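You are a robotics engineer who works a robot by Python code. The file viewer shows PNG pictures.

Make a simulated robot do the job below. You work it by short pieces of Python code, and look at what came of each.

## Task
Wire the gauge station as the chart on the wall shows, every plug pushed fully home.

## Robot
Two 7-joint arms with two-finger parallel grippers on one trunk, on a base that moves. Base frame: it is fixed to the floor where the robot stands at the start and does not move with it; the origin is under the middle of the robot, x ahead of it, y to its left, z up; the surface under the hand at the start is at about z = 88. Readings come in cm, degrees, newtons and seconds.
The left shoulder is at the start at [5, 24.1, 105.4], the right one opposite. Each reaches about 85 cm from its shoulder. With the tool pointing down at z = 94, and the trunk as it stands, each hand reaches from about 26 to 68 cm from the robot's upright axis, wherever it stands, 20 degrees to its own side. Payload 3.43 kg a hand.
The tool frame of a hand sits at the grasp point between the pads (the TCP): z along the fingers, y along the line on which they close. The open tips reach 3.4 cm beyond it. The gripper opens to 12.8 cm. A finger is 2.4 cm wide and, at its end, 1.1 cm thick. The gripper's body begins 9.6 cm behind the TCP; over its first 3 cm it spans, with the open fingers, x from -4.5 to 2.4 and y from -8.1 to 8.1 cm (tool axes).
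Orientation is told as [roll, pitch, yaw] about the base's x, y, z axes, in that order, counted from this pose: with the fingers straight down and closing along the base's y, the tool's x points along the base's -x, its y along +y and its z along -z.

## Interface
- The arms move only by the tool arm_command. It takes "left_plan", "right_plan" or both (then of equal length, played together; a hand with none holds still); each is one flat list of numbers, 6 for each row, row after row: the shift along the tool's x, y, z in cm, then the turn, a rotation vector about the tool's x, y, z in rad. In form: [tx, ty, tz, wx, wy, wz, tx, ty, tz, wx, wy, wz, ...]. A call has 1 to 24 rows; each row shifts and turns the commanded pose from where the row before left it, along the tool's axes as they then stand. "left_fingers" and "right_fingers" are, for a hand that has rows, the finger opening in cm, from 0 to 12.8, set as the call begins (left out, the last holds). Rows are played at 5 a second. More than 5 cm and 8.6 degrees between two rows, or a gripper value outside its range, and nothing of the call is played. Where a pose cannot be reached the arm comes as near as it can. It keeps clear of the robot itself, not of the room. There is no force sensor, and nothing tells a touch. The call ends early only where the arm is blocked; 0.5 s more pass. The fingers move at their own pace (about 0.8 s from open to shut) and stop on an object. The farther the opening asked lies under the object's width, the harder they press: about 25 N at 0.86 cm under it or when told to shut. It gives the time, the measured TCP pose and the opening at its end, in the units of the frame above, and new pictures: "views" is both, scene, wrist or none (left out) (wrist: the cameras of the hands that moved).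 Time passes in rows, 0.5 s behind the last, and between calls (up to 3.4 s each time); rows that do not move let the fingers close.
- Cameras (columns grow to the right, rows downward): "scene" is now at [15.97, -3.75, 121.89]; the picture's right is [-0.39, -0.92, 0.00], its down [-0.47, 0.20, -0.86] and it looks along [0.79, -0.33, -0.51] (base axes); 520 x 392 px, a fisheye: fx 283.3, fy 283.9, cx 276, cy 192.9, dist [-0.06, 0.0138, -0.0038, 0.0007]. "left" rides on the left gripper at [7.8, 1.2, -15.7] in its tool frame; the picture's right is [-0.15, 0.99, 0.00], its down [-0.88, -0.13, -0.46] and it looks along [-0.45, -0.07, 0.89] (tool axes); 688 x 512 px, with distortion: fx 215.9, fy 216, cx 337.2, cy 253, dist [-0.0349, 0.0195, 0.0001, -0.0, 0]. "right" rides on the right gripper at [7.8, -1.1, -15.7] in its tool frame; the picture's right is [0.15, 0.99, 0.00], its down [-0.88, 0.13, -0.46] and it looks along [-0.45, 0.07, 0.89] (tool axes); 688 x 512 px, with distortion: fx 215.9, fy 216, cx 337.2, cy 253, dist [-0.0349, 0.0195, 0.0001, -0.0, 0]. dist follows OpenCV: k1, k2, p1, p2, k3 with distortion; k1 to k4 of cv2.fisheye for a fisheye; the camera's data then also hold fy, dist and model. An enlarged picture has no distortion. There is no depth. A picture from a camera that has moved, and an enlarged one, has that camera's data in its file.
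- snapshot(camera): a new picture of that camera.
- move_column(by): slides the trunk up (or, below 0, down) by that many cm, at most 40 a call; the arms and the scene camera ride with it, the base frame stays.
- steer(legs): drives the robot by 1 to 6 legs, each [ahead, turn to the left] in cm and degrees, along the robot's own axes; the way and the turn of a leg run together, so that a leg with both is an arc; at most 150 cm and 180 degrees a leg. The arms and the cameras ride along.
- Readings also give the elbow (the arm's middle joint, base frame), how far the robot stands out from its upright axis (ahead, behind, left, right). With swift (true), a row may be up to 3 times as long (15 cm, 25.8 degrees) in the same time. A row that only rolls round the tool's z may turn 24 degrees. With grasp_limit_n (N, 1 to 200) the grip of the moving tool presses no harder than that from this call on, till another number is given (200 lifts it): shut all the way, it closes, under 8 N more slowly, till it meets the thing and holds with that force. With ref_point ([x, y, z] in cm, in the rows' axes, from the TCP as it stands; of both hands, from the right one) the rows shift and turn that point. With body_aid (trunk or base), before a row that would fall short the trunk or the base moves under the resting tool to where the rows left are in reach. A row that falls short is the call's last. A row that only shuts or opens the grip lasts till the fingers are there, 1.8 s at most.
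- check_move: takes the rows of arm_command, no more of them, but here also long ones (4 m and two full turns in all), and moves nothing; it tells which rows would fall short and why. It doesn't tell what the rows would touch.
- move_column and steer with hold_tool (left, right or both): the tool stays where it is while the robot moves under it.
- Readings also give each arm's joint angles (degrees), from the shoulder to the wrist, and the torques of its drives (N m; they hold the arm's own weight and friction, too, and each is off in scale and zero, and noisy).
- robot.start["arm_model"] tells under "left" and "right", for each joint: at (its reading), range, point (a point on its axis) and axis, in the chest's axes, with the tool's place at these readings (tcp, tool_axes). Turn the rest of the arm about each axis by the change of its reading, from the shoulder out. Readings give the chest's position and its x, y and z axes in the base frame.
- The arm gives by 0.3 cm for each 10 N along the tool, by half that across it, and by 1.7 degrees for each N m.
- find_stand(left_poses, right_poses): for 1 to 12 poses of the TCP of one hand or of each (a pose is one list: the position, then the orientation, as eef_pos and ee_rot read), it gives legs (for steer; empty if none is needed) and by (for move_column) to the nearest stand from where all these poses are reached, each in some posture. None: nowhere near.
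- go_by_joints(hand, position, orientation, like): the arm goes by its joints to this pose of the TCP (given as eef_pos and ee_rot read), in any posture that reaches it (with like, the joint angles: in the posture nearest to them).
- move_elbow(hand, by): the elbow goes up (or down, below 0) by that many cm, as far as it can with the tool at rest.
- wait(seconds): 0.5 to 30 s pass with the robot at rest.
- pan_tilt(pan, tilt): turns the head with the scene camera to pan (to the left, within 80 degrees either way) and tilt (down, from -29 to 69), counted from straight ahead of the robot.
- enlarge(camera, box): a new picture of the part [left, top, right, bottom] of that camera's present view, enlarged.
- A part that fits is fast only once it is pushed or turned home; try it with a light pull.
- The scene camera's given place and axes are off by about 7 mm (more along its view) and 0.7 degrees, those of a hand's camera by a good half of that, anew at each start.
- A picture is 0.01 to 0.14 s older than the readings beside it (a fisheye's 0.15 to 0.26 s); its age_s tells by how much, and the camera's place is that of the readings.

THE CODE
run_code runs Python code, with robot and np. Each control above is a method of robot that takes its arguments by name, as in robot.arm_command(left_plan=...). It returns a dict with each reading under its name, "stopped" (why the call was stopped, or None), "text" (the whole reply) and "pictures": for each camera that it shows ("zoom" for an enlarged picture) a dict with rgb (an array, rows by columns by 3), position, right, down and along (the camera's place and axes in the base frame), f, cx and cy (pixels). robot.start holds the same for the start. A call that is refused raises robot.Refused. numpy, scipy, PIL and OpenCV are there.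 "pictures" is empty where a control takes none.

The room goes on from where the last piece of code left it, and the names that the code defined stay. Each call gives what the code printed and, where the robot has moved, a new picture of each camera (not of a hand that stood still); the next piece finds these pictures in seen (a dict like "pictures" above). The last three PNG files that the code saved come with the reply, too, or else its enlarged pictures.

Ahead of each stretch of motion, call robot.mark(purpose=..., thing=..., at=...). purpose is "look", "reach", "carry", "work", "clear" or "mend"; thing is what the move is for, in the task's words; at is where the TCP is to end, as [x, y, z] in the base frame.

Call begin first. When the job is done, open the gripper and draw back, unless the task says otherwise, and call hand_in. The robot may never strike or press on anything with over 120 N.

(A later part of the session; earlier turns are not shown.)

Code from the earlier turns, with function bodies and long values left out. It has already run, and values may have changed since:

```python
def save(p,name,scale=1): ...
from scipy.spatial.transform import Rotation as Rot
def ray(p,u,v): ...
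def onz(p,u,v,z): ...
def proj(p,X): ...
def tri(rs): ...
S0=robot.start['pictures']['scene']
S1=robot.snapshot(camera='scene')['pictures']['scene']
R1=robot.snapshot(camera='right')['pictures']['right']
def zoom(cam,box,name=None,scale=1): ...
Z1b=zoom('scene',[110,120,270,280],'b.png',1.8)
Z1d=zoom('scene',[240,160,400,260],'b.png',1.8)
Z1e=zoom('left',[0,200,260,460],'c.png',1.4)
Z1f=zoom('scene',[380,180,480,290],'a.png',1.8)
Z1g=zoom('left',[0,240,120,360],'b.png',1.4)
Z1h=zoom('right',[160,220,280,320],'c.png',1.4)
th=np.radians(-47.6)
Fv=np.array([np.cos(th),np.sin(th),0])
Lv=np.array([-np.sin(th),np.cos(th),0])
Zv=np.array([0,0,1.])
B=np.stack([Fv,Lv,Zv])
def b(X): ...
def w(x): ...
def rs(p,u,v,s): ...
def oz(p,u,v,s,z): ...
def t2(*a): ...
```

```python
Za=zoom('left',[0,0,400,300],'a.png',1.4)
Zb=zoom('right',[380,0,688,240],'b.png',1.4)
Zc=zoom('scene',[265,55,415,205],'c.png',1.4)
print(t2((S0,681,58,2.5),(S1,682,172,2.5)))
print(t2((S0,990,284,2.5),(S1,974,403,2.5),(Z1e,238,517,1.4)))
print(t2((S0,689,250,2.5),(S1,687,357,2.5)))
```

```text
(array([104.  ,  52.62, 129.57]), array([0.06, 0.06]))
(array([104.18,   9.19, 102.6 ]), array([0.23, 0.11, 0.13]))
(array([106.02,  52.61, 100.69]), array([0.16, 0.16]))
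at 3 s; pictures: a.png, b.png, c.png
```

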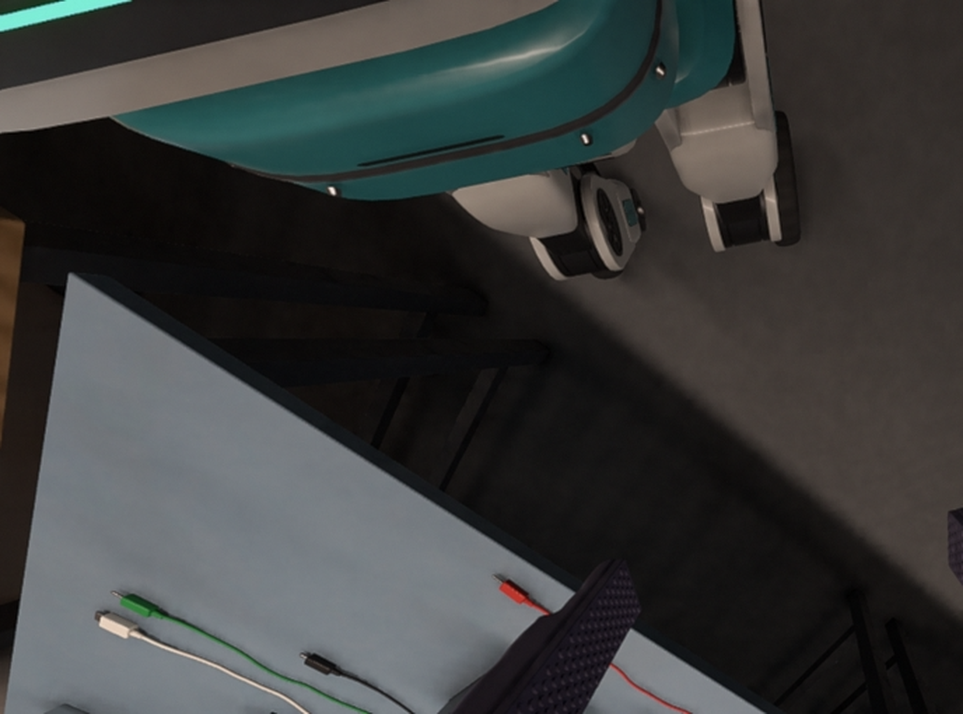

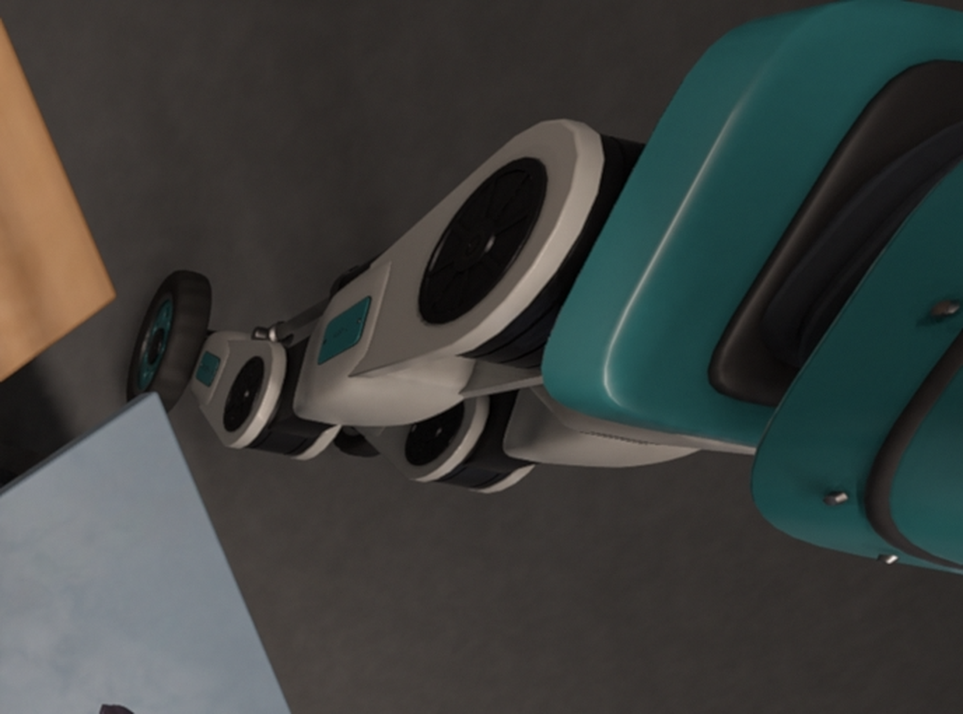

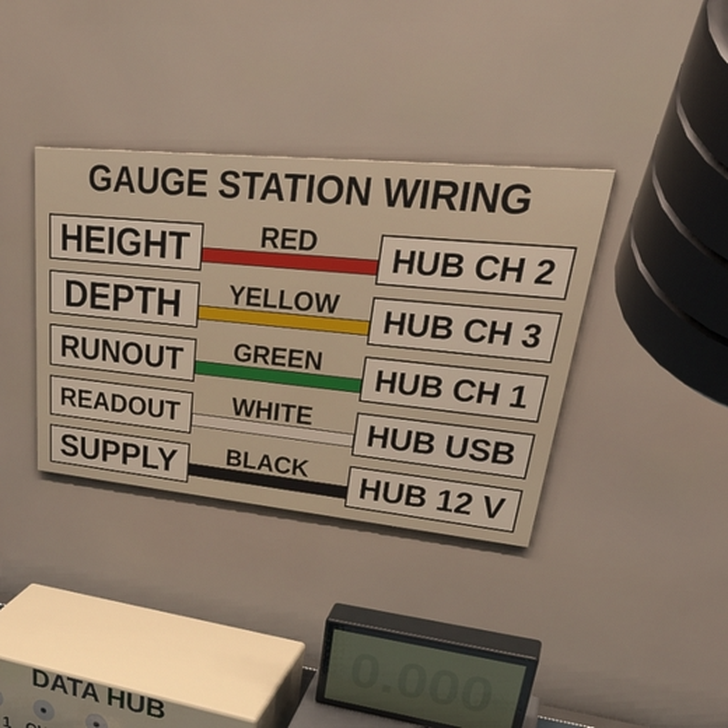

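```python
def mir(r):
    o,d=r; return o*np.array([1,-1,1]),d*np.array([1,-1,1])
print('chest screw',tri([rs(Zb,838,498,1.4),mir(rs(Za,660,70,1.4))]))
print('chest screw2',tri([rs(Zb,888,559,1.4),mir(rs(Za,586,139,1.4))]))
print('pelvis corner',tri([rs(Zb,545,385,1.4),mir(rs(Za,728,75,1.4))]))
print('knee',tri([rs(Zb,232,445,1.4),mir(rs(Za,778,240,1.4))]))
for z in (75,80,85,90,95):
    o,d=rs(Zb,545,385,1.4); print(z,o+d*(z-o[2])/d[2])
# trace red cable
im=S1['rgb'].astype(int)
m=(im[...,0]>1.6*im[...,1])&(im[...,0]>100)
pts=[]
for u in range(126,272,4):
    vs=[v for v in range(220,335) if m[v,u]]
    vs=[v for v in vs if abs(v-(230+(u-124)*0.62))<12]
    if vs: pts.append(b(onz(S1,u,np.mean(vs),88.25)))
pts=np.array(pts);print(pts[:,:2].T, np.linalg.norm(np.diff(pts,axis=0),axis=1).sum())
Zr1=zoom('scene',[100,205,150,255],'a.png',1.5)
Zr2=zoom('scene',[255,300,305,350],'b.png',1.5)
Zr3=zoom('scene',[0,130,120,330],'c.png',1.5)
```

```text
chest screw (array([ 12.24, -12.36, 101.94]), [np.float64(0.5752684826858092), np.float64(0.5752684826858125)])
chest screw2 (array([ 14.46,  -7.44, 101.96]), [np.float64(0.6074398169816762), np.float64(0.6074398169816766)])
pelvis corner (array([  6.81, -15.2 ,  84.57]), [np.float64(0.5624174791252785), np.float64(0.5624174791252756)])
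knee (array([ 11.9 , -17.21,  43.11]), [np.float64(0.5505390314436819), np.float64(0.5505390314436773)])
75 [ 5.67 -7.44 75.  ]
80 [  6.55 -11.64  80.  ]
85 [  7.44 -15.83  85.  ]
90 [  8.33 -20.03  90.  ]
95 [  9.21 -24.23  95.  ]
[[48.12 47.82 47.22 46.35 46.06 45.78 45.21 44.93 44.91 45.4  45.63 45.59 45.74 45.55 45.1  44.77 44.83 44.75 44.67 44.33 43.99 43.65 43.44 43.21 43.11 43.12
  43.24]
 [63.   61.02 58.83 54.97 53.26 51.6  49.76 48.2  46.89 44.72 43.66 42.42 40.18 38.92 37.51 36.21 35.17 34.07 32.98 31.76 30.57 29.39 28.3  27.23 26.22 25.29
  24.42]] 39.35659422635915
at 3 s; pictures: a.png, b.png, c.png
```

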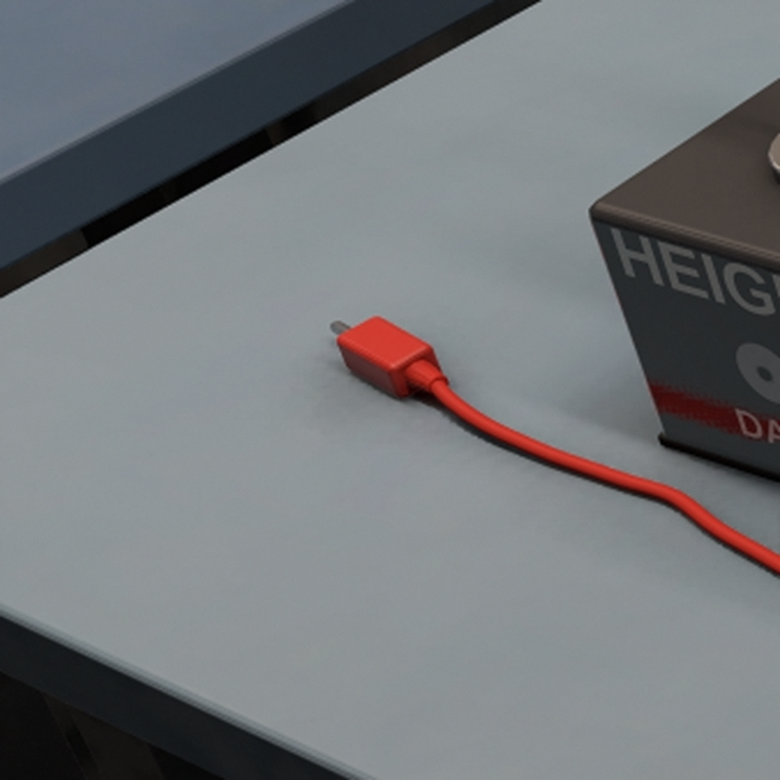

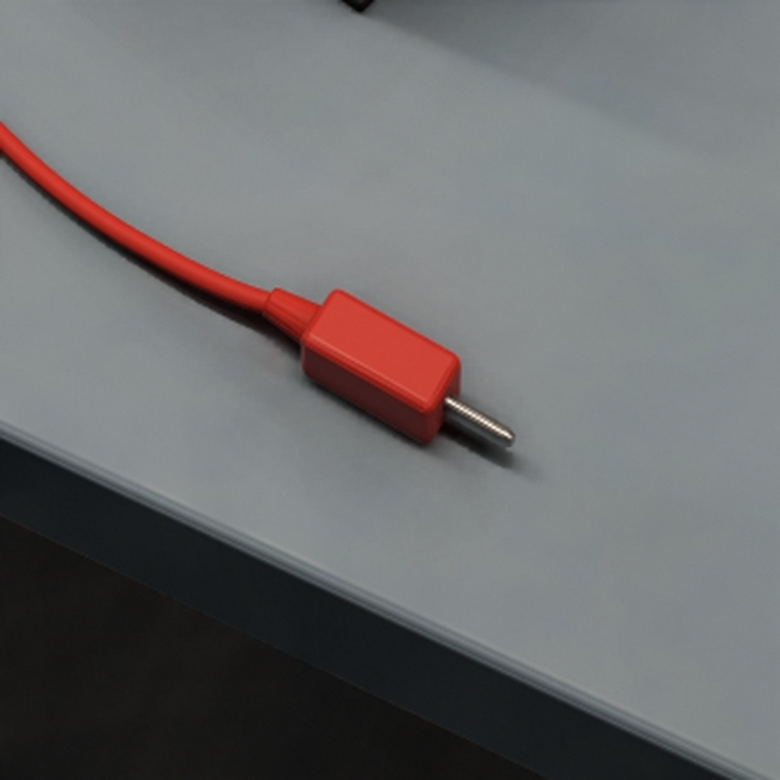

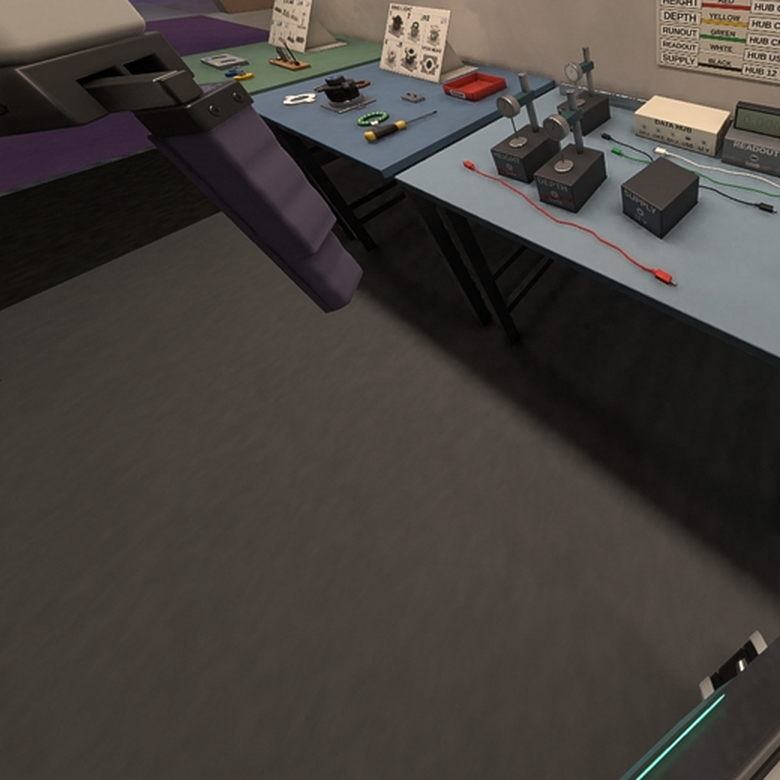

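```python
from scipy.optimize import least_squares
def pj(p,x,s=1): return (proj(p,np.atleast_2d(x)@B)+.5)*s-.5
def fitplug(p,s,obs,x0):
    def pts(q):
        F,L,a,l,wd,h,pl=q; u=np.array([np.cos(a),np.sin(a),0]); v=np.array([-u[1],u[0],0]); c=np.array([F,L,88])
        out=[]
        for k in obs:
            if k[0]=='pin': out.append(c+u*(l/2+pl)+Zv*h/2)
            else: out.append(c+u*k[0]*l/2+v*k[1]*wd/2+Zv*h*k[2])
        return np.array(out)
    t=np.array([k[-1] for k in obs],float)
    r=least_squares(lambda q:(pj(p,pts(q),s)-t).ravel(),x0); return r.x,np.abs(r.fun).max()
print(fitplug(Zr2,1.5,[(-1,1,1,(335,287)),(1,1,1,(463,356)),(1,-1,1,(428,411)),(-1,-1,1,(299,339)),(1,-1,0,(427,446)),(-1,-1,0,(302,374)),('pin',(516,440))],[43,22,-1.57,3,1.5,1.2,1.4]))
print('relief end',oz(Zr2,268,302,1.5,88.6),oz(Zr1,441,386,1.5,88.6))
print('red1 corners',[oz(Zr1,u,v,1.5,89.25) for u,v in [(335,341),(378,315),(434,347),(391,373)]])
# heights: intersect with vertical through known ground points
def height(p,u,v,s,FL):
    o,d=rs(p,u,v,s); o=b(o);d=b(d); t=((np.array(FL)-o[:2])@d[:2])/(d[:2]@d[:2]); return o+t*d
print('depth top',height(Z1b,579,712,1.8,(48.5,45.2)),'sup top',height(Z1d,208,810,1.8,(50.3,26)),'hub top',height(Z1d,481,430,1.8,(80,23.8)))
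for n,(u,v),(u2,v2) in [('dep col base',(619,560),(574,291)),('hei col',(420,466),(360,218)),('run col',(667,313),(640,102))]:
    c=oz(Z1b,u,v,1.8,95.6); print(n,c,height(Z1b,u2,v2,1.8,c[:2]))
for n,(u,v),(u2,v2) in [('dep anvil',(543,608),(498,462)),('hei',(340,503),(287,368)),('run',(612,338),(579,213))]:
    c=oz(Z1b,u,v,1.8,96.2); print(n,c,height(Z1b,u2,v2,1.8,c[:2]-np.array([0.9,0])))
```

```text
(array([42.77, 22.06, -1.67,  2.67,  1.22,  1.05,  1.45]), np.float64(1.4886951352660844))
relief end [42.96 24.44 88.6 ] [49.12 77.54 88.6 ]
red1 corners [array([48.76, 81.  , 89.25]), array([50.03, 80.97, 89.25]), array([49.72, 78.3 , 89.25]), array([48.46, 78.36, 89.25])]
depth top [48.57 45.13 95.56] sup top [50.33 25.93 95.49] hub top [79.99 23.83 95.49]
dep col base [58.88 50.71 95.6 ] [ 58.83  50.76 111.45]
hei col [61.54 67.27 95.6 ] [ 61.55  67.26 111.35]
run col [84.88 66.21 95.6 ] [ 84.85  66.25 111.24]
dep anvil [53.35 51.09 96.2 ] [ 52.44  51.1  105.4 ]
hei [56.03 67.7  96.2 ] [ 55.17  67.67 105.24]
run [79.03 66.54 96.2 ] [ 77.93  66.77 105.77]
at 3 s; pictures: none, as the robot has not moved
```

```python
AM=robot.start['arm_model']
R0m=np.diag([-1.,1,-1])
def fk(h,q,full=False):
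    m=AM[h]; R=np.eye(3); t=np.zeros(3); P=[];A=[]
    for i in range(7):
        p=np.array(m['point'][i]); a=np.array(m['axis'][i]); a=a/np.linalg.norm(a)
        P.append(R@p+t);A.append(R@a)
        Ri=Rot.from_rotvec(a*np.radians(q[i]-m['at'][i])).as_matrix()
        t=R@(p-Ri@p)+t; R=R@Ri
    x=R@np.array(m['tcp'])+t; Rt=R@np.array(m['tool_axes']).T
    return (x,Rt,np.array(P),np.array(A)) if full else (x,Rt)
def ik(h,x,Rt,q0,it=150):
    rg=np.array(AM[h]['range']); q=np.array(q0,float); mid=rg.mean(1); half=(rg[:,1]-rg[:,0])/2
    for k in range(it):
        xx,RR,P,A=fk(h,q,True)
        e=np.r_[x-xx,20*Rot.from_matrix(Rt@RR.T).as_rotvec()]
        J=np.r_[np.cross(A,xx-P).T,20*A.T]
        Jp=J.T@np.linalg.inv(J@J.T+1.0*np.eye(6))
        n=(q-mid)/half; g=-0.15*n**7 if k<it-20 else 0*n
        dq=Jp@e+(np.eye(7)-Jp@J)@g
        dq*=min(1,0.2/max(1e-9,np.abs(dq).max()))
        q=np.clip(q+np.degrees(dq),rg[:,0],rg[:,1])
    return q,np.linalg.norm(e),np.min(half-np.abs(q-mid))
def Rz(a): return Rot.from_euler('z',a,degrees=True).as_matrix()
def Ry(a): return Rot.from_euler('y',a,degrees=True).as_matrix()
def Rx(a): return Rot.from_euler('x',a,degrees=True).as_matrix()
# bench-frame tool orientation: pin heading yaw, tool leaning back over the cable by tilt, rolled about pin by roll (+ = hand to the right)
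def ori(yaw,tilt=0,roll=0): return Rz(yaw)@Rx(roll)@Ry(-tilt)@R0m
def test(h,stand,tip,Rb,q0,cz=122.3):
    F,L,hd=stand; x=np.array(tip,float)-Rb[:,2]*2.9
    return ik(h,Rz(-hd)@(x-np.array([F,L,cz])),Rz(-hd)@Rb,q0)
qL=[100,40,-80,70,100,-90,60]; qRn=[100,40,80,70,80,90,-100]; qRf=[100,40,80,70,-100,-90,-60]
T={'yel':((101,-14.7,88.5),ori(-90,0,25)),'wh2':((77,-10.5,88.5),ori(-90,15)),'grn2':((72,-9.5,88.5),ori(-90,15)),'blk2':((67.5,8.5,88.5),ori(-90,15)),'red2':((42.8,22,88.5),ori(-95,15)),
'wh1':((75,39,88.5),ori(90,15)),'blk1':((76.4,56,88.5),ori(90,15)),'grn1':((71.3,49,88.5),ori(90,15)),'red1':((49.3,79.6,88.5),ori(85,15)),
'RO':((77.3,13.5,91.7),ori(0,15)),'12V':((78.6,27.5,91.7),ori(0,15)),'USB':((78.6,31.8,91.7),ori(0,15)),'CH1':((78.6,44.5,91.7),ori(0,15)),'SUP':((48,32,91.7),ori(-13,15)),'DEP':((44.6,50,91.7),ori(3,15)),'HEI':((47,66,91.7),ori(3,15)),'RUN':((72.5,66.9,91.7),ori(-6,10,-28))}
for stand in [(17.5,19.2,47.6),(19,24,20),(18,32,0)]:
    print(stand)
    for n,(tip,Rb) in T.items():
        s=''
        for h,q0 in (('left',qL),('right',qRn),('right',qRf)):
            q,e,mg=test(h,stand,tip,Rb,q0); s+=f' | {h[0]} e{e:4.1f} m{mg:3.0f} '+(str(np.round(q).astype(int)) if e<.3 else '')
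        print(n,s)
```

```text
(17.5, 19.2, 47.6)
yel  | l e98.7 m  0  | r e 0.0 m 27 [  74   42  100   54  121   69 -145] | r e 0.0 m 45 [ 72  42  98  54 -57 -70  36]
wh2  | l e66.6 m  0  | r e 0.0 m 16 [  74   10   95  104  100   78 -156] | r e 0.0 m 33 [ 80  10  99 104 -84 -72  23]
grn2  | l e60.3 m  0  | r e 0.0 m 12 [  61    3   89  116  110   90 -160] | r e 0.0 m 28 [ 81   5 101 116 -82 -70  15]
blk2  | l e37.5 m  0  | r e 0.0 m  9 [ 118  -14  135  126   70   34 -130] | r e 0.0 m  6 [ 114  -17  131  126 -105  -39   48]
red2  | l e 0.0 m 11 [ 75 -12 -95 100  83 -78 -32] | r e27.2 m  0  | r e27.2 m  0 
wh1  | l e38.9 m  0  | r e 0.0 m  1 [109 -22 133  92  87  59  71] | r e 0.0 m  1 [ 109  -22  133   92  -92  -59 -109]
blk1  | l e21.1 m  0  | r e 0.0 m  0 [ 90 -23 112  48  89  68 110] | r e 0.2 m  0 [ 89 -23 108  48 -87 -70 -70]
grn1  | l e21.5 m  0  | r e 1.1 m  0  | r e 1.1 m  0 
red1  | l e 0.0 m 36 [ 81  13 -90  48  70 -79  76] | r e17.6 m  0  | r e17.9 m  0 
RO  | l e44.8 m  0  | r e 9.0 m  0  | r e 0.0 m  9 [115 -14 124 122 -83 -46 -61]
12V  | l e34.9 m  0  | r e 1.6 m  0  | r e 0.0 m  0 [ 120  -23  137  107 -104  -37  -23]
USB  | l e33.6 m  0  | r e 0.0 m  0 [  38  -11   24  101  145  115 -169] | r e 0.1 m  0 [ 120  -23  142  101 -114  -36  -10]
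CH1  | l e21.8 m  0  | r e 0.9 m  0  | r e 1.1 m  0 
SUP  | l e 0.0 m 20 [ 86  -3 -96 108  72 -76  53] | r e34.0 m  0  | r e34.8 m  0 
DEP  | l e 0.0 m 30 [ 85  25 -94 114  72 -76  46] | r e50.9 m  0  | r e51.1 m  0 
HEI  | l e 0.0 m 41 [ 82  32 -87  90  79 -74  14] | r e15.7 m  0  | r e 0.1 m  0 [ 82 -23 -85  36  65 -92 104]
RUN  | l e12.5 m 11  | r e14.6 m  0  | r e14.4 m  0 
(19, 24, 20)
yel  | l e59.7 m  0  | r e 0.1 m  6 [  79   33   94    8  104   58 -115] | r e 0.1 m  6 [ 78  33  82   8 -64 -58  66]
wh2  | l e45.7 m  0  | r e 0.0 m 11 [  96  -12  113   89   73   57 -140] | r e 0.0 m  7 [ 81 -16  93  89 -90 -73  38]
grn2  | l e50.3 m  0  | r e 0.0 m 11 [ 109  -12  128  103   64   42 -142] | r e 0.0 m  5 [ 100  -18  116  103 -103  -52   33]
blk2  | l e17.6 m  0  | r e 7.2 m  0  | r e 7.2 m  0 
red2  | l e 0.0 m 26 [ 77   4 -97 118  75 -74  -1] | r e38.8 m  0  | r e38.8 m  0 
wh1  | l e11.8 m  0  | r e13.9 m  0  | r e13.9 m  0 
blk1  | l e 0.3 m  6 [ 81 -15 -84   8  66 -83  95] | r e 8.7 m  0  | r e 9.4 m  0 
grn1  | l e 0.0 m 22 [ 84  -1 -97  51  77 -89 124] | r e27.1 m  0  | r e27.1 m  0 
red1  | l e 0.0 m 31 [ 79  65 -90 101  68 -84 103] | r e49.6 m  0  | r e96.1 m  0 
RO  | l e24.7 m  0  | r e 3.9 m  0  | r e 3.5 m  0 
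12V  | l e 4.1 m  0  | r e24.8 m  0  | r e16.4 m  0 
USB  | l e 0.0 m  6 [ 83 -17 -88  39  74 -75  37] | r e23.4 m  0  | r e20.2 m  0 
CH1  | l e 0.0 m 25 [ 83   2 -87  52  75 -75  31] | r e 2.4 m  0  | r e27.7 m  0 
SUP  | l e 0.0 m 16 [  92   12 -102  128   69  -79   87] | r e 7.7 m  0  | r e46.6 m  0 
DEP  | l e 0.0 m  0 [ 83  53 -96 144  63 -82  76] | r e10.1 m  0  | r e65.5 m  0 
HEI  | l e 0.0 m 16 [ 73  77 -82 128  73 -73  36] | r e35.9 m  0  | r e25.6 m  0 
RUN  | l e 1.1 m 11  | r e40.1 m  0  | r e38.6 m  1 
(18, 32, 0)
yel  | l e52.2 m  4  | r e 8.5 m  4  | r e 9.4 m 11 
wh2  | l e34.0 m  0  | r e 0.0 m  8 [  83  -15   94   56   80   72 -128] | r e 0.0 m  9 [ 74 -14  73  56 -82 -82  52]
grn2  | l e40.0 m  2  | r e 0.0 m  4 [ 100  -19  124   75   59   53 -132] | r e 0.0 m  6 [ 57 -17  50  75 -62 -96  47]
blk2  | l e 8.3 m  0  | r e13.4 m  0  | r e13.4 m  0 
red2  | l e 0.0 m 26 [ 77   6 -97 118  70 -74  19] | r e40.4 m  0  | r e40.4 m  0 
wh1  | l e 0.0 m 20 [ 84  -3 -98  45  81 -92 139] | r e23.2 m  0  | r e23.2 m  0 
blk1  | l e 0.0 m 26 [ 85  23 -98  61  80 -89 130] | r e20.8 m  0  | r e27.0 m  0 
grn1  | l e 0.0 m 25 [  87   20 -101   75   82  -90  146] | r e45.8 m  0  | r e45.8 m  0 
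red1  | l e 0.0 m 19 [ 64  93 -82 125  67 -82 121] | r e40.0 m  0  | r e95.9 m  0 
RO  | l e19.2 m  0  | r e 9.8 m  0  | r e 9.8 m  0 
12V  | l e 0.0 m 18 [ 84  -5 -90  51  73 -79  58] | r e26.7 m  0  | r e26.8 m  0 
USB  | l e 0.0 m 26 [ 85   3 -91  61  73 -78  59] | r e32.8 m  0  | r e32.8 m  0 
CH1  | l e 0.0 m 38 [ 85  24 -91  77  74 -77  54] | r e68.6 m  0  | r e55.5 m  0 
SUP  | l e 0.0 m 14 [  95   11 -104  130   70  -81  109] | r e 6.3 m  0  | r e48.2 m  0 
DEP  | l e 8.5 m  0  | r e27.7 m  0  | r e66.5 m  0 
HEI  | l e 4.0 m  0  | r e26.8 m  0  | r e29.1 m  0 
RUN  | l e 0.0 m 38 [ 67  59 -68  70 106 -77   1] | r e50.6 m  0  | r e54.0 m  0
at 3 s; pictures: none, as the robot has not moved
```

```python
qN=[80,40,-90,70,75,-80,60]
for stand in [(17.5,19.2,47.6),(22,22,25),(20,28,10),(18,32,0),(28,10,0)]:
    print(stand)
    for n,(tip,Rb) in T.items():
        s=''
        for h,q0 in (('left',qN),('right',qN)):
            q,e,mg=test(h,stand,tip,Rb,q0); s+=f' | {h[0]} e{e:4.1f} m{mg:3.0f} '+(str(np.round(q).astype(int)) if e<.3 else '')
        print(n,s)
```

```text
(17.5, 19.2, 47.6)
yel  | l e98.8 m  0  | r e 0.0 m 52 [ 58  94 -86  54 108 -44  94]
wh2  | l e66.7 m  0  | r e 0.0 m 35 [ 56 112 -84 104  84 -72 134]
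grn2  | l e60.4 m  0  | r e 0.0 m 28 [ 59 117 -88 116  80 -72 141]
blk2  | l e37.5 m  0  | r e 0.8 m  0 
red2  | l e 0.0 m 11 [ 75 -12 -95 100  83 -78 -32] | r e26.3 m  0 
wh1  | l e33.5 m  0  | r e 0.0 m 45 [ 73  57 -81  92  83 -70  -8]
blk1  | l e23.4 m  0  | r e 0.0 m 43 [ 78  22 -79  48  82 -72 -19]
grn1  | l e26.9 m  0  | r e 0.0 m 44 [ 76  40 -83  81  80 -71  -1]
red1  | l e 0.0 m 35 [ 81  13 -88  48  69 -80  75] | r e12.5 m  0 
RO  | l e44.8 m  0  | r e 0.0 m 22 [ 67  95 -78 122  71 -76  79]
12V  | l e34.9 m  0  | r e 0.0 m 31 [ 82  68 -90 107  70 -84  89]
USB  | l e33.7 m  0  | r e 0.0 m 31 [ 85  60 -92 101  71 -84  91]
CH1  | l e27.1 m  1  | r e 0.0 m 32 [ 87  36 -94  76  74 -83  90]
SUP  | l e 0.0 m 20 [ 86  -3 -96 108  72 -76  53] | r e 0.0 m  4 [  93   27 -104  134   80  -94  168]
DEP  | l e 0.0 m 30 [ 85  25 -94 114  72 -76  46] | r e 0.0 m 26 [  95    3 -104   97   84  -87  140]
HEI  | l e 0.0 m 41 [ 81  32 -87  90  79 -74  14] | r e 0.1 m  0 [ 85 -23 -93  36  73 -89 105]
RUN  | l e12.5 m 12  | r e13.1 m  0 
(22, 22, 25)
yel  | l e72.1 m  0  | r e 0.0 m 50 [ 66  67 -71  52  80 -57 101]
wh2  | l e51.6 m  0  | r e 0.0 m 26 [ 70  82 -83 102  74 -89 136]
grn2  | l e46.6 m  0  | r e 0.0 m 26 [ 65  88 -80 114  74 -89 143]
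blk2  | l e14.8 m  0  | r e 0.7 m  0 
red2  | l e 0.0 m 22 [ 76   4 -98 122  74 -75  -1] | r e44.4 m  0 
wh1  | l e 4.8 m  0  | r e 0.0 m 43 [ 77  26 -85  80  82 -72 -12]
blk1  | l e 0.0 m 11 [ 81 -12 -87  21  67 -86  99] | r e 0.7 m  0 
grn1  | l e 0.0 m 22 [ 85  -1 -98  56  77 -89 124] | r e 0.0 m 31 [ 78   8 -85  66  80 -73  -8]
red1  | l e 0.0 m 32 [ 78  63 -90  99  68 -83  99] | r e41.9 m  0 
RO  | l e22.7 m  0  | r e 0.0 m 28 [ 82  63 -90 116  69 -82  80]
12V  | l e 0.4 m  0  | r e 0.0 m 33 [ 88  37 -96  97  72 -82  88]
USB  | l e 0.0 m  7 [ 83 -16 -89  48  73 -76  40] | r e 0.0 m 33 [ 88  29 -96  90  73 -82  88]
CH1  | l e 0.0 m 24 [ 83   1 -87  56  75 -75  31] | r e 0.0 m 27 [ 86   4 -94  59  74 -82  82]
SUP  | l e 0.0 m 12 [  91   12 -102  132   68  -79   85] | r e 0.0 m 12 [  96    2 -104  124   82  -89  160]
DEP  | l e 0.6 m  0  | r e 0.0 m  1 [ 89 -22 -98  85  78 -92 130]
HEI  | l e 0.0 m 18 [ 73  76 -82 126  74 -73  30] | r e25.6 m  0 
RUN  | l e 1.4 m 13  | r e30.1 m  5 
(20, 28, 10)
yel  | l e61.2 m  0  | r e 3.2 m  0 
wh2  | l e41.7 m  0  | r e 0.0 m 27 [ 81  59 -92  80  75 -88 122]
grn2  | l e46.8 m  0  | r e 0.0 m 26 [ 80  66 -91  94  73 -89 130]
blk2  | l e10.4 m  0  | r e 0.0 m 12 [ 84  46 -98 104  78 -94 160]
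red2  | l e 0.0 m 24 [ 77   4 -98 120  71 -75  13] | r e23.0 m  0 
wh1  | l e 0.0 m 13 [ 83 -10 -95  41  77 -92 132] | r e 0.0 m 34 [ 78  11 -85  64  85 -74 -29]
blk1  | l e 0.0 m 27 [ 84  12 -97  53  77 -88 122] | r e 9.2 m  0 
grn1  | l e 0.0 m 26 [  87   12 -101   70   81  -89  139] | r e 0.0 m 17 [ 78  -6 -85  51  83 -73 -24]
red1  | l e 0.0 m 27 [ 69  82 -83 117  67 -84 113] | r e41.0 m  0 
RO  | l e21.1 m  0  | r e 0.0 m 36 [ 84  47 -91 100  71 -79  64]
12V  | l e 0.0 m 11 [ 83 -12 -89  49  72 -78  53] | r e 0.0 m 35 [ 86  23 -94  83  73 -80  72]
USB  | l e 0.0 m 19 [ 84  -4 -90  58  73 -78  53] | r e 0.0 m 35 [ 86  15 -94  76  73 -80  73]
CH1  | l e 0.0 m 38 [ 84  16 -89  71  74 -77  47] | r e 0.0 m 11 [ 84 -12 -90  43  71 -80  66]
SUP  | l e 0.0 m 12 [  94   10 -104  132   69  -80  102] | r e 0.0 m 18 [  96    3 -104  126   79  -87  147]
DEP  | l e 6.9 m  0  | r e 1.1 m  0 
HEI  | l e 0.0 m  2 [ 66  92 -80 142  69 -71  46] | r e26.4 m  0 
RUN  | l e 0.0 m 33 [ 73  45 -71  55 105 -82  -8] | r e40.3 m  0 
(18, 32, 0)
yel  | l e50.3 m  4  | r e 9.5 m  0 
wh2  | l e40.1 m  4  | r e 0.0 m 29 [ 82  39 -92  56  74 -86 108]
grn2  | l e35.3 m  0  | r e 0.0 m 28 [ 83  49 -94  75  75 -87 118]
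blk2  | l e 8.3 m  0  | r e 0.0 m 24 [  87   34 -100   90   79  -91  147]
red2  | l e 0.0 m 26 [ 77   6 -97 118  70 -75  18] | r e12.4 m  0 
wh1  | l e 0.0 m 21 [ 84  -2 -97  45  81 -92 139] | r e 0.0 m 20 [ 78  -3 -84  45  87 -76 -44]
blk1  | l e 0.0 m 26 [ 85  23 -98  61  79 -89 130] | r e16.0 m  0 
grn1  | l e 0.0 m 25 [  87   20 -101   75   82  -90  146] | r e 0.0 m  4 [ 79 -19 -85  32  87 -74 -41]
red1  | l e 0.0 m 19 [ 61  93 -79 125  67 -82 122] | r e41.2 m  0 
RO  | l e17.4 m  0  | r e 0.0 m 38 [ 83  34 -89  84  73 -77  51]
12V  | l e 0.0 m 18 [ 84  -5 -90  51  72 -79  58] | r e 0.0 m 35 [ 85  12 -91  68  73 -78  58]
USB  | l e 0.0 m 26 [ 84   3 -91  61  73 -79  59] | r e 0.0 m 27 [ 84   4 -91  61  73 -79  59]
CH1  | l e 0.0 m 38 [ 84  24 -90  77  73 -77  54] | r e 6.2 m  0 
SUP  | l e 0.0 m 14 [  95   11 -104  130   70  -82  109] | r e 0.0 m 19 [  96    4 -105  125   76  -85  135]
DEP  | l e 8.5 m  0  | r e 1.1 m  0 
HEI  | l e 4.0 m  0  | r e26.7 m  0 
RUN  | l e 0.0 m 38 [ 67  59 -67  70 106 -77   1] | r e50.2 m  3 
(28, 10, 0)
yel  | l e26.7 m  0  | r e 0.0 m 44 [ 73  22 -72  46  61 -64 115]
wh2  | l e 0.0 m  3 [ 78 -20 -87  41  85 -73 -30] | r e 0.0 m 21 [  87   30 -101   90   80  -91  151]
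grn2  | l e 0.0 m 11 [ 77 -12 -89  63  81 -73 -16] | r e 0.0 m 12 [  86   33 -100  102   79  -93  160]
blk2  | l e 0.0 m 38 [ 77  24 -90 106  79 -73  -8] | r e 1.6 m  0 
red2  | l e14.7 m  0  | r e15.2 m  0 
wh1  | l e 0.0 m 24 [ 85  45 -98  99  76 -91 145] | r e15.4 m  0 
blk1  | l e 0.0 m 28 [ 80  62 -92  88  72 -87 118] | r e37.7 m  0 
grn1  | l e 0.0 m 25 [ 81  63 -93 106  72 -90 134] | r e35.3 m  0 
red1  | l e 0.0 m 33 [ 59 114 -88  99  82 -57  77] | r e74.5 m  0 
RO  | l e 0.0 m 35 [ 89  19 -97  98  73 -80  82] | r e 0.0 m 29 [ 89   6 -97  88  74 -80  84]
12V  | l e 0.0 m 36 [ 85  43 -93 107  71 -79  66] | r e 0.0 m  1 [ 83 -22 -91  49  70 -82  74]
USB  | l e 0.0 m 36 [ 83  49 -90 108  71 -78  61] | r e11.4 m  0 
CH1  | l e 0.0 m 39 [ 77  66 -84 105  74 -75  40] | r e36.4 m  0 
SUP  | l e38.1 m  0  | r e13.3 m  0 
DEP  | l e11.7 m  0  | r e40.1 m  0 
HEI  | l e 0.0 m 12 [ 63 135 -93 123  98 -47 -12] | r e63.9 m  0 
RUN  | l e 0.0 m 23 [ 67  70 -69  41 114 -92 -35] | r e69.3 m  0
at 3 s; pictures: none, as the robot has not moved
```

```python
def eul(Rb):  # bench-frame tool matrix -> ee_rot
    return Rot.from_matrix(B.T@Rb@R0m.T).as_euler('xyz',degrees=True)
def Rof(e): return B@Rot.from_euler('xyz',e,degrees=True).as_matrix()@R0m
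Rb=ori(-90,0,25); tip=np.array([72.5,-32.2,105]); tcp=tip-Rb[:,2]*3.4
q,e,mg=test('right',(0,0,47.6),tcp+Rb[:,2]*2.9,Rb,qN); print(q,e,mg,w(tcp),eul(Rb))
robot.mark(purpose="reach",thing="yellow cable",at=list(w(tcp)))
try:
    r=robot.go_by_joints(hand='right',position=list(w(tcp)),orientation=list(eul(Rb)),like=list(q)); print(r['text'])
except robot.Refused as ex: print('refused',ex)
```

```text
[ 78.25 119.97 -72.67  92.53  86.93 -73.55 112.23] 3.917373624865853e-14 27.033906873448444 [ 24.14 -74.19 108.08] [  25.     0.  -137.6]
refused it found no way there; nothing moved
at 3 s; pictures: scene
```

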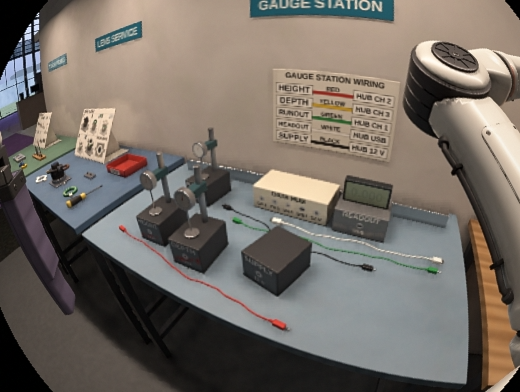

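```python
qR0=np.array([115.9,5.9,70.5,96.6,61.9,101.9,70.0])
def pathdev(h,q0,q1,n=21):
    X=np.array([fk(h,q0+(q1-q0)*t)[0] for t in np.linspace(0,1,n)])
    d=X[-1]-X[0]; t=np.clip((X-X[0])@d/(d@d),0,1)
    return np.linalg.norm(X-X[0]-t[:,None]*d,axis=1).max(), min(X[0,2],X[-1,2])-X[:,2].min(), X
print(pathdev('right',qR0,q))
from scipy.optimize import minimize
qg=np.array([58,94,-86,54,108,-44,94.])
print(pathdev('right',qR0,qg)[:2])
xg,Rg=fk('right',qg); print(xg)
def cost(q1):
    dv,sk,X=pathdev('right',qR0,q1,11); x,R=fk('right',q1)
    xv=xg+np.array([0,0,18.])
    return max(0,dv-17)**2*3+max(0,sk-3)**2*3+0.05*np.sum((x-xv)**2)+0.02*np.degrees(np.linalg.norm(Rot.from_matrix(R@Rg.T).as_rotvec()))**2+0.05*max(0,q1[2]+55)**2+0.1*max(0,q1[5]+25)**2
r=minimize(cost,qg,method='Powell',options=dict(maxfev=2500)); q1=r.x; print(q1,r.fun,pathdev('right',qR0,q1)); x,R=fk('right',q1); print(x,Rot.from_matrix(R@R0m.T).as_euler('xyz',degrees=True))
```

```text
(np.float64(60.90834071589509), np.float64(0.0), array([[ 23.98, -57.19,  -2.51],
       [ 17.85, -63.11,  -0.32],
       [ 10.96, -67.52,   3.4 ],
       [  4.  , -70.1 ,   8.66],
       [ -2.26, -70.69,  15.28],
       [ -7.03, -69.39,  22.92],
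       [ -9.64, -66.49,  31.06],
       [ -9.6 , -62.5 ,  39.08],
       [ -6.74, -58.04,  46.27],
       [ -1.2 , -53.8 ,  51.93],
       [  6.54, -50.42,  55.45],
       [ 15.7 , -48.41,  56.38],
       [ 25.3 , -48.1 ,  54.49],
       [ 34.27, -49.56,  49.81],
       [ 41.6 , -52.62,  42.64],
       [ 46.4 , -56.88,  33.53],
       [ 48.1 , -61.76,  23.19],
       [ 46.43, -66.56,  12.45],
       [ 41.53, -70.62,   2.15],
       [ 33.85, -73.3 ,  -6.94],
       [ 24.14, -74.19, -14.22]]))
(np.float64(53.86978646043918), np.float64(0.0))
[ 31.19 -83.08 -31.26]
[-26.69 123.89 -46.07   9.62 182.23 -79.12  68.4 ] 26.367203632760315 (np.float64(17.38264965969536), np.float64(3.3484115095576654), array([[ 23.98, -57.19,  -2.51],
       [ 21.32, -64.98,  -1.51],
       [ 18.81, -71.93,   1.47],
       [ 17.28, -77.69,   6.05],
       [ 17.45, -82.09,  11.51],
       [ 19.65, -85.17,  16.85],
       [ 23.79, -87.11,  21.07],
       [ 29.31, -88.22,  23.34],
       [ 35.36, -88.83,  23.21],
       [ 40.95, -89.24,  20.69],
       [ 45.22, -89.69,  16.23],
       [ 47.57, -90.31,  10.62],
       [ 47.8 , -91.11,   4.8 ],
       [ 46.08, -92.01,  -0.32],
       [ 42.92, -92.87,  -4.01],
       [ 39.02, -93.49,  -5.86],
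       [ 35.16, -93.68,  -5.76],
       [ 32.04, -93.22,  -3.93],
       [ 30.19, -91.92,  -0.83],
       [ 29.93, -89.62,   2.9 ],
       [ 31.26, -86.24,   6.57]]))
[ 31.26 -86.24   6.57] [  34.22    1.21 -137.75]
at 3 s; pictures: none, as the robot has not moved
```

```python
rgR=np.array(AM['right']['range'])
qv,e,mg=test('right',(0,0,47.6),np.array([72.5,-32.2,107]),ori(-90,0,25),qN); print(qv)
def cost(qm):
    d1,s1,X1=pathdev('right',qR0,qm,9); d2,s2,X2=pathdev('right',qm,qv,9)
    X=np.r_[X1,X2]; Fm=(X@Fv).max()
    return 5*(max(0,d1-14)**2+max(0,d2-14)**2+max(0,s1-3)**2+max(0,s2-3)**2)+np.linalg.norm(np.diff(X,axis=0),axis=1).sum()+max(0,Fm-90)**2+0.05*np.abs(qm-qR0).sum()+0.05*np.abs(qm-qv).sum()
best=None
for q0 in ([90,70,0,15,70,0,90],[90,70,-50,20,70,-20,90],[100,50,50,20,70,20,80]):
    r=minimize(cost,np.array(q0,float),method='L-BFGS-B',bounds=[(a+10,c-10) for a,c in rgR],options=dict(maxiter=40,eps=0.05))
    print(r.x,r.fun,pathdev('right',qR0,r.x)[:2],pathdev('right',r.x,qv)[:2],fk('right',r.x)[0])
    if best is None or r.fun<best.fun: best=r
print(np.r_[pathdev('right',qR0,best.x,9)[2],pathdev('right',best.x,qv,9)[2]])
```

```text
[ 76.19 119.5  -69.04  91.26  87.96 -75.34 111.63]
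[114.96  58.78   8.92  24.35  79.77   6.63  89.99] 176.94790215436132 (np.float64(14.185046789032347), np.float64(0.0)) (np.float64(14.054483148475592), np.float64(0.0)) [ 28.69 -95.99  35.26]
[75.41 52.06 -9.2  29.07 62.78 78.6  89.99] 157.6928253517066 (np.float64(13.051145901699295), np.float64(0.0)) (np.float64(14.386314907597484), np.float64(0.0)) [ 34.09 -79.07  22.7 ]
[ 76.83  47.5  -17.33  35.42  75.59  83.2   79.98] 157.86722321833494 (np.float64(13.806295222906877), np.float64(0.0)) (np.float64(14.63412528414976), np.float64(0.0)) [ 37.91 -74.82  22.9 ]
[[ 23.98 -57.19  -2.51]
 [ 20.73 -63.04   1.85]
 [ 18.29 -67.4    7.34]
 [ 17.42 -70.34  13.31]
 [ 18.51 -72.2   18.89]
 [ 21.48 -73.47  23.16]
 [ 25.76 -74.73  25.38]
 [ 30.36 -76.48  25.17]
 [ 34.09 -79.07  22.7 ]
 [ 34.09 -79.07  22.7 ]
 [ 35.92 -81.28  29.39]
 [ 39.4  -81.74  33.14]
 [ 43.6  -81.4   32.79]
 [ 46.92 -81.02  27.89]
 [ 47.53 -80.83  19.04]
 [ 44.01 -80.32   7.83]
 [ 35.96 -78.49  -3.52]
 [ 24.28 -74.35 -12.67]]
at 3 s; pictures: none, as the robot has not moved
```

```python
qm=np.array([100,57,3,24,75,15,90.])
print(pathdev('right',qR0,qm)[:2],pathdev('right',qm,qv)[:2]); xm,Rm=fk('right',qm); xm=xm+np.array([0,0,122.3]); print(xm,b(xm))
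em=Rot.from_matrix(Rm@R0m.T).as_euler('xyz',degrees=True)
Rb=ori(-90,0,25); tcp=np.array([72.5,-32.2,107])-Rb[:,2]*2.9
if max(pathdev('right',qR0,qm)[0],pathdev('right',qm,qv)[0])<18:
  try:
    robot.mark(purpose="reach",thing="yellow cable",at=list(w(tcp)))
    r=robot.go_by_joints(hand='right',position=list(xm),orientation=list(em),like=list(qm)); print(r['t'],r['right_joint angles'],r['right_eef_pos'],r['stopped'])
    r=robot.go_by_joints(hand='right',position=list(w(tcp)),orientation=list(eul(Rb)),like=list(qv)); print(r['text'])
  except robot.Refused as ex: print('refused',ex)
```

```text
(np.float64(18.525879224557052), np.float64(0.0)) (np.float64(10.529506787222754), np.float64(0.0))
[ 37.77 -94.57 151.18] [ 95.31 -35.88 151.18]
at 3 s; pictures: none, as the robot has not moved
```

```python
qm=np.array([112,57,11,26,79,12,90.])
print(pathdev('right',qR0,qm)[:2],pathdev('right',qm,qv)[:2]); xm,Rm=fk('right',qm); xm=xm+np.array([0,0,122.3]); print(xm,b(xm))
em=Rot.from_matrix(Rm@R0m.T).as_euler('xyz',degrees=True)
if max(pathdev('right',qR0,qm)[0],pathdev('right',qm,qv)[0])<18:
  try:
    robot.mark(purpose="reach",thing="yellow cable",at=list(w(tcp)))
    r=robot.go_by_joints(hand='right',position=list(xm),orientation=list(em),like=list(qm)); print(r['t'],r['right_joint angles'],r['right_eef_pos'],r['stopped'])
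    r=robot.go_by_joints(hand='right',position=list(w(tcp)),orientation=list(eul(Rb)),like=list(qv)); print(r['text'])
  except robot.Refused as ex: print('refused',ex)
```

```text
(np.float64(13.416401367341786), np.float64(0.0)) (np.float64(14.90972380108362), np.float64(0.0))
[ 29.1  -95.62 156.79] [ 90.23 -42.99 156.79]
5.3 [112.0, 55.4, 17.6, 26.7, 73.3, 10.5, 89.1] [29.02, -95.55, 156.79] None
t: 8.5
left_eef_pos: [33.46, 16.39, 124.37]
left_ee_rot: [0.0, 0.0, -0.1]
left_opening: 12.8
left_joint angles: [128.8, 41.2, -85.9, 107.7, 128.4, -107.5, 73.8]
left_joint torques: [9.88, -1.01, 4.51, -2.67, 0.02, 0.03, -0.03]
left_elbow: [24.03, 43.06, 137.76]
right_eef_pos: [24.2, -74.35, 109.61]
right_ee_rot: [25.3, -0.1, -137.6]
right_opening: 12.81
right_joint angles: [73.8, 120.2, -68.1, 91.5, 89.1, -73.9, 111.7]
right_joint torques: [-0.46, 5.39, 5.8, -1.28, -0.11, 0.24, -0.06]
right_elbow: [-8.44, -52.02, 126.79]
trunk travel left (down, up): [-39.5, 0.6]
robot x, y, heading: [0.03, 0.18, -0.0]
stands out: [38.0, 28.0, 49.1, 81.2]
chest position: [-0.04, 0.09, 122.18]
chest axes: [[1.0, 0.0, 0.0], [0.0, 1.0, 0.0], [0.0, 0.0, 1.0]]
head pan, tilt: [-22.7, 30.7]
at 8 s; pictures: scene, right
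```

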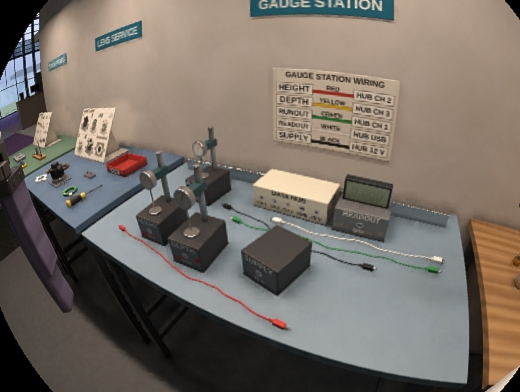

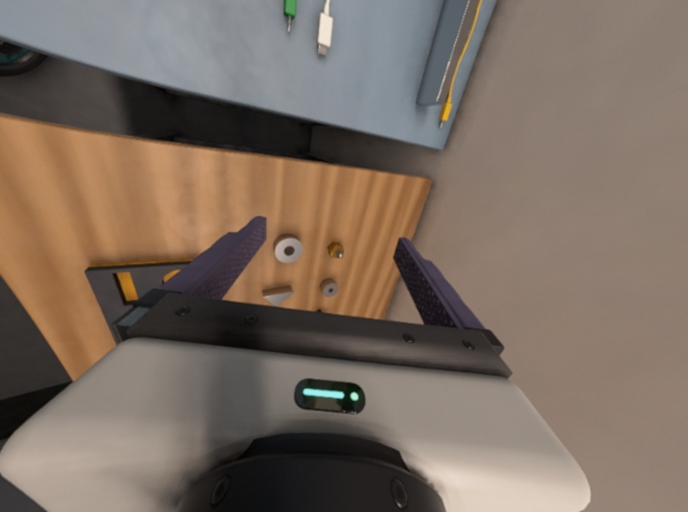

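```python
ST=r
R2=seen['right']; S2=seen['scene']
Y1=zoom('right',[390,50,510,160],'a.png',1.4)
A_hub=zoom('scene',[250,175,340,240],'b.png',1.6)
A_ro=zoom('scene',[325,170,405,250]); A_sup=zoom('scene',[235,220,320,300]); A_g=zoom('scene',[130,195,235,280],'c.png',1.6)
print('pin',tri([ray(R2,441,127),rs(Z1f,535,303,1.8)]),b(tri([ray(R2,441,127),rs(Z1f,535,303,1.8)])[0]))
```

```text
pin (array([ 55.89, -88.25,  87.52]), [np.float64(0.1546484222322097), np.float64(0.15464842223220798)]) [102.85 -18.24  87.52]
at 8 s; pictures: a.png, b.png, c.png
```

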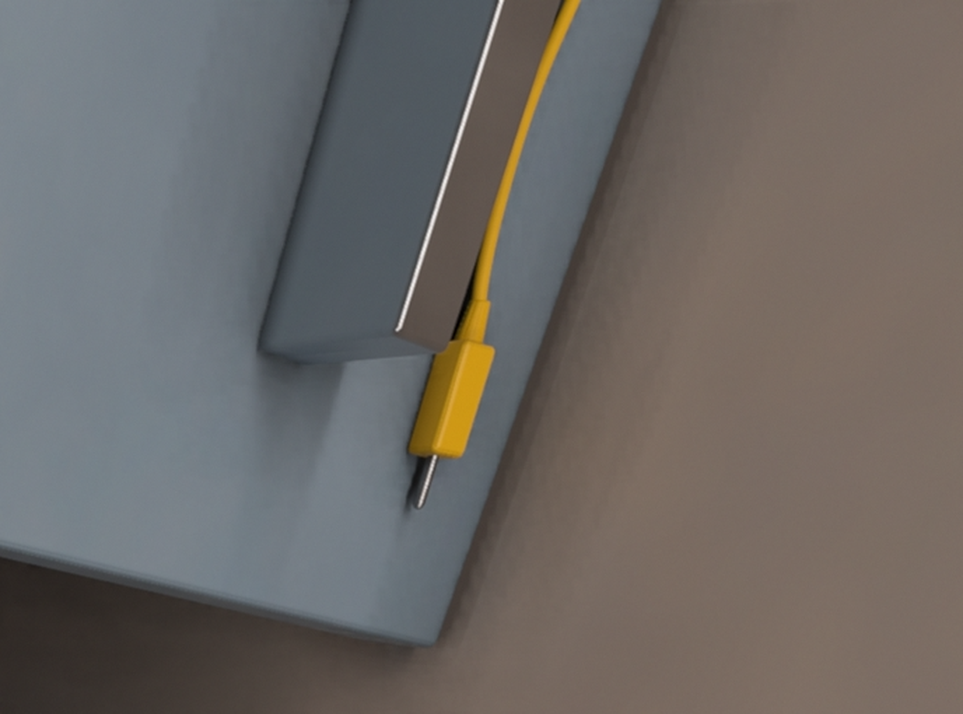

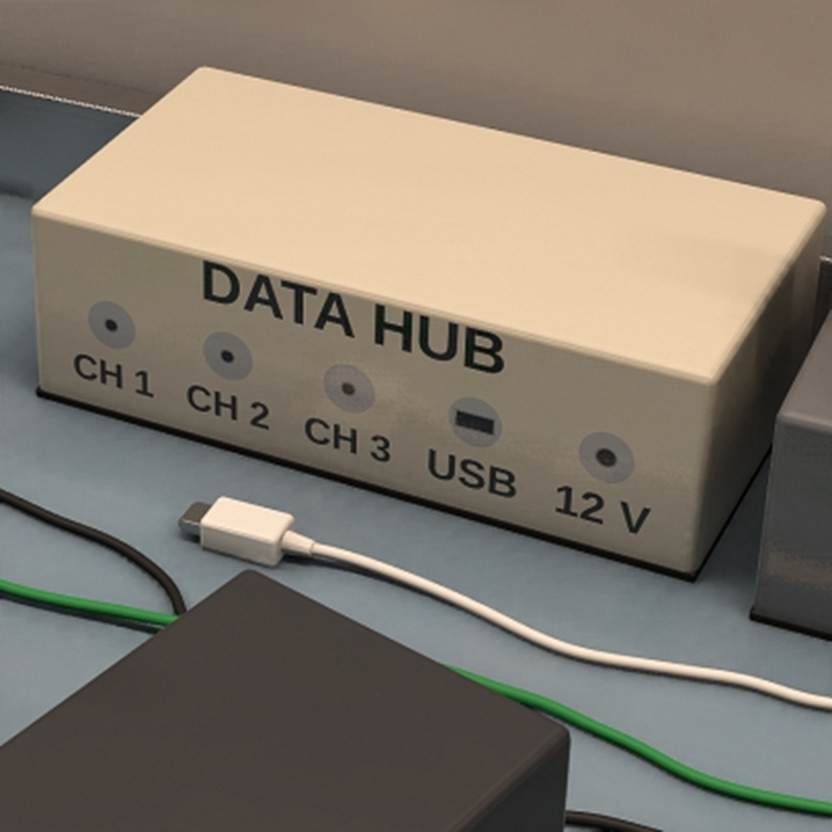

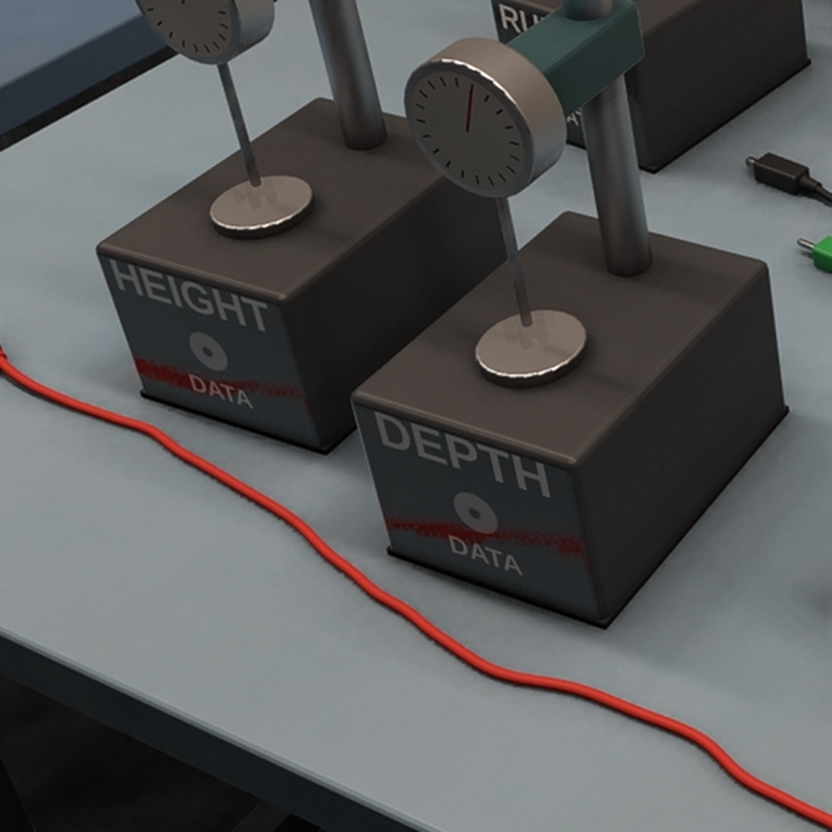

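```python
for n,(u,v,z) in dict(pin=(418,506,88.5),fl=(436,455,89.05),fr=(461,457,89.05),rl=(466,340,89.05),rr=(495,348,89.05),relief=(481,300,88.5),cab=(570,5,88.2),upb=(259,350,88),upb2=(310,364,88),upt=(398,331,92.6),upt2=(443,349,92.6),corner=(437,643,88),back=(662,0,88)).items(): print(n,oz(Y1,u,v,1.4,z))
robot.mark(purpose="reach",thing="yellow cable",at=[50.2,-74.3,109.6])
r=robot.steer(legs=[[26,0]]); print(r['text'])
r=robot.pan_tilt(pan=-62,tilt=35); ST=r
save(r['pictures']['scene'],'a.png',2)
```

```text
pin [101.46 -18.75  88.5 ]
fl [100.93 -17.52  89.05]
fr [101.96 -17.4   89.05]
rl [100.67 -14.77  89.05]
rr [101.89 -14.72  89.05]
relief [101.35 -13.65  88.5 ]
cab [101.49  -7.14  88.2 ]
upb [ 94.3  -16.18  88.  ]
upb2 [ 96.22 -16.13  88.  ]
upt [ 94.48 -16.04  92.6 ]
upt2 [ 96.16 -16.08  92.6 ]
corner [104.77 -22.13  88.  ]
back [105.05  -6.06  88.  ]
t: 10.4
left_eef_pos: [59.09, 16.03, 124.41]
left_ee_rot: [0.0, 0.0, -0.3]
left_opening: 12.8
left_joint angles: [128.8, 41.2, -85.9, 107.7, 128.4, -107.6, 73.8]
left_joint torques: [10.22, -1.07, 4.55, -2.7, -0.12, 0.07, 0.01]
left_elbow: [49.87, 42.74, 137.8]
right_eef_pos: [49.34, -74.49, 109.69]
right_ee_rot: [25.0, -0.1, -138.0]
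right_opening: 12.81
right_joint angles: [73.6, 120.0, -67.9, 91.3, 89.2, -74.3, 111.7]
right_joint torques: [0.85, 6.36, 5.42, -0.45, -0.08, 0.39, -0.09]
right_elbow: [17.23, -51.96, 126.9]
trunk travel left (down, up): [-39.3, 0.8]
robot x, y, heading: [25.41, 0.31, -0.3]
stands out: [37.9, 28.0, 49.1, 81.2]
chest position: [25.41, -0.16, 122.09]
chest axes: [[1.0, -0.0057, 0.0009], [0.0057, 1.0, 0.0], [-0.0009, 0.0, 1.0]]
head pan, tilt: [-22.7, 30.6]
at 12 s; pictures: scene, right, left, a.png
```

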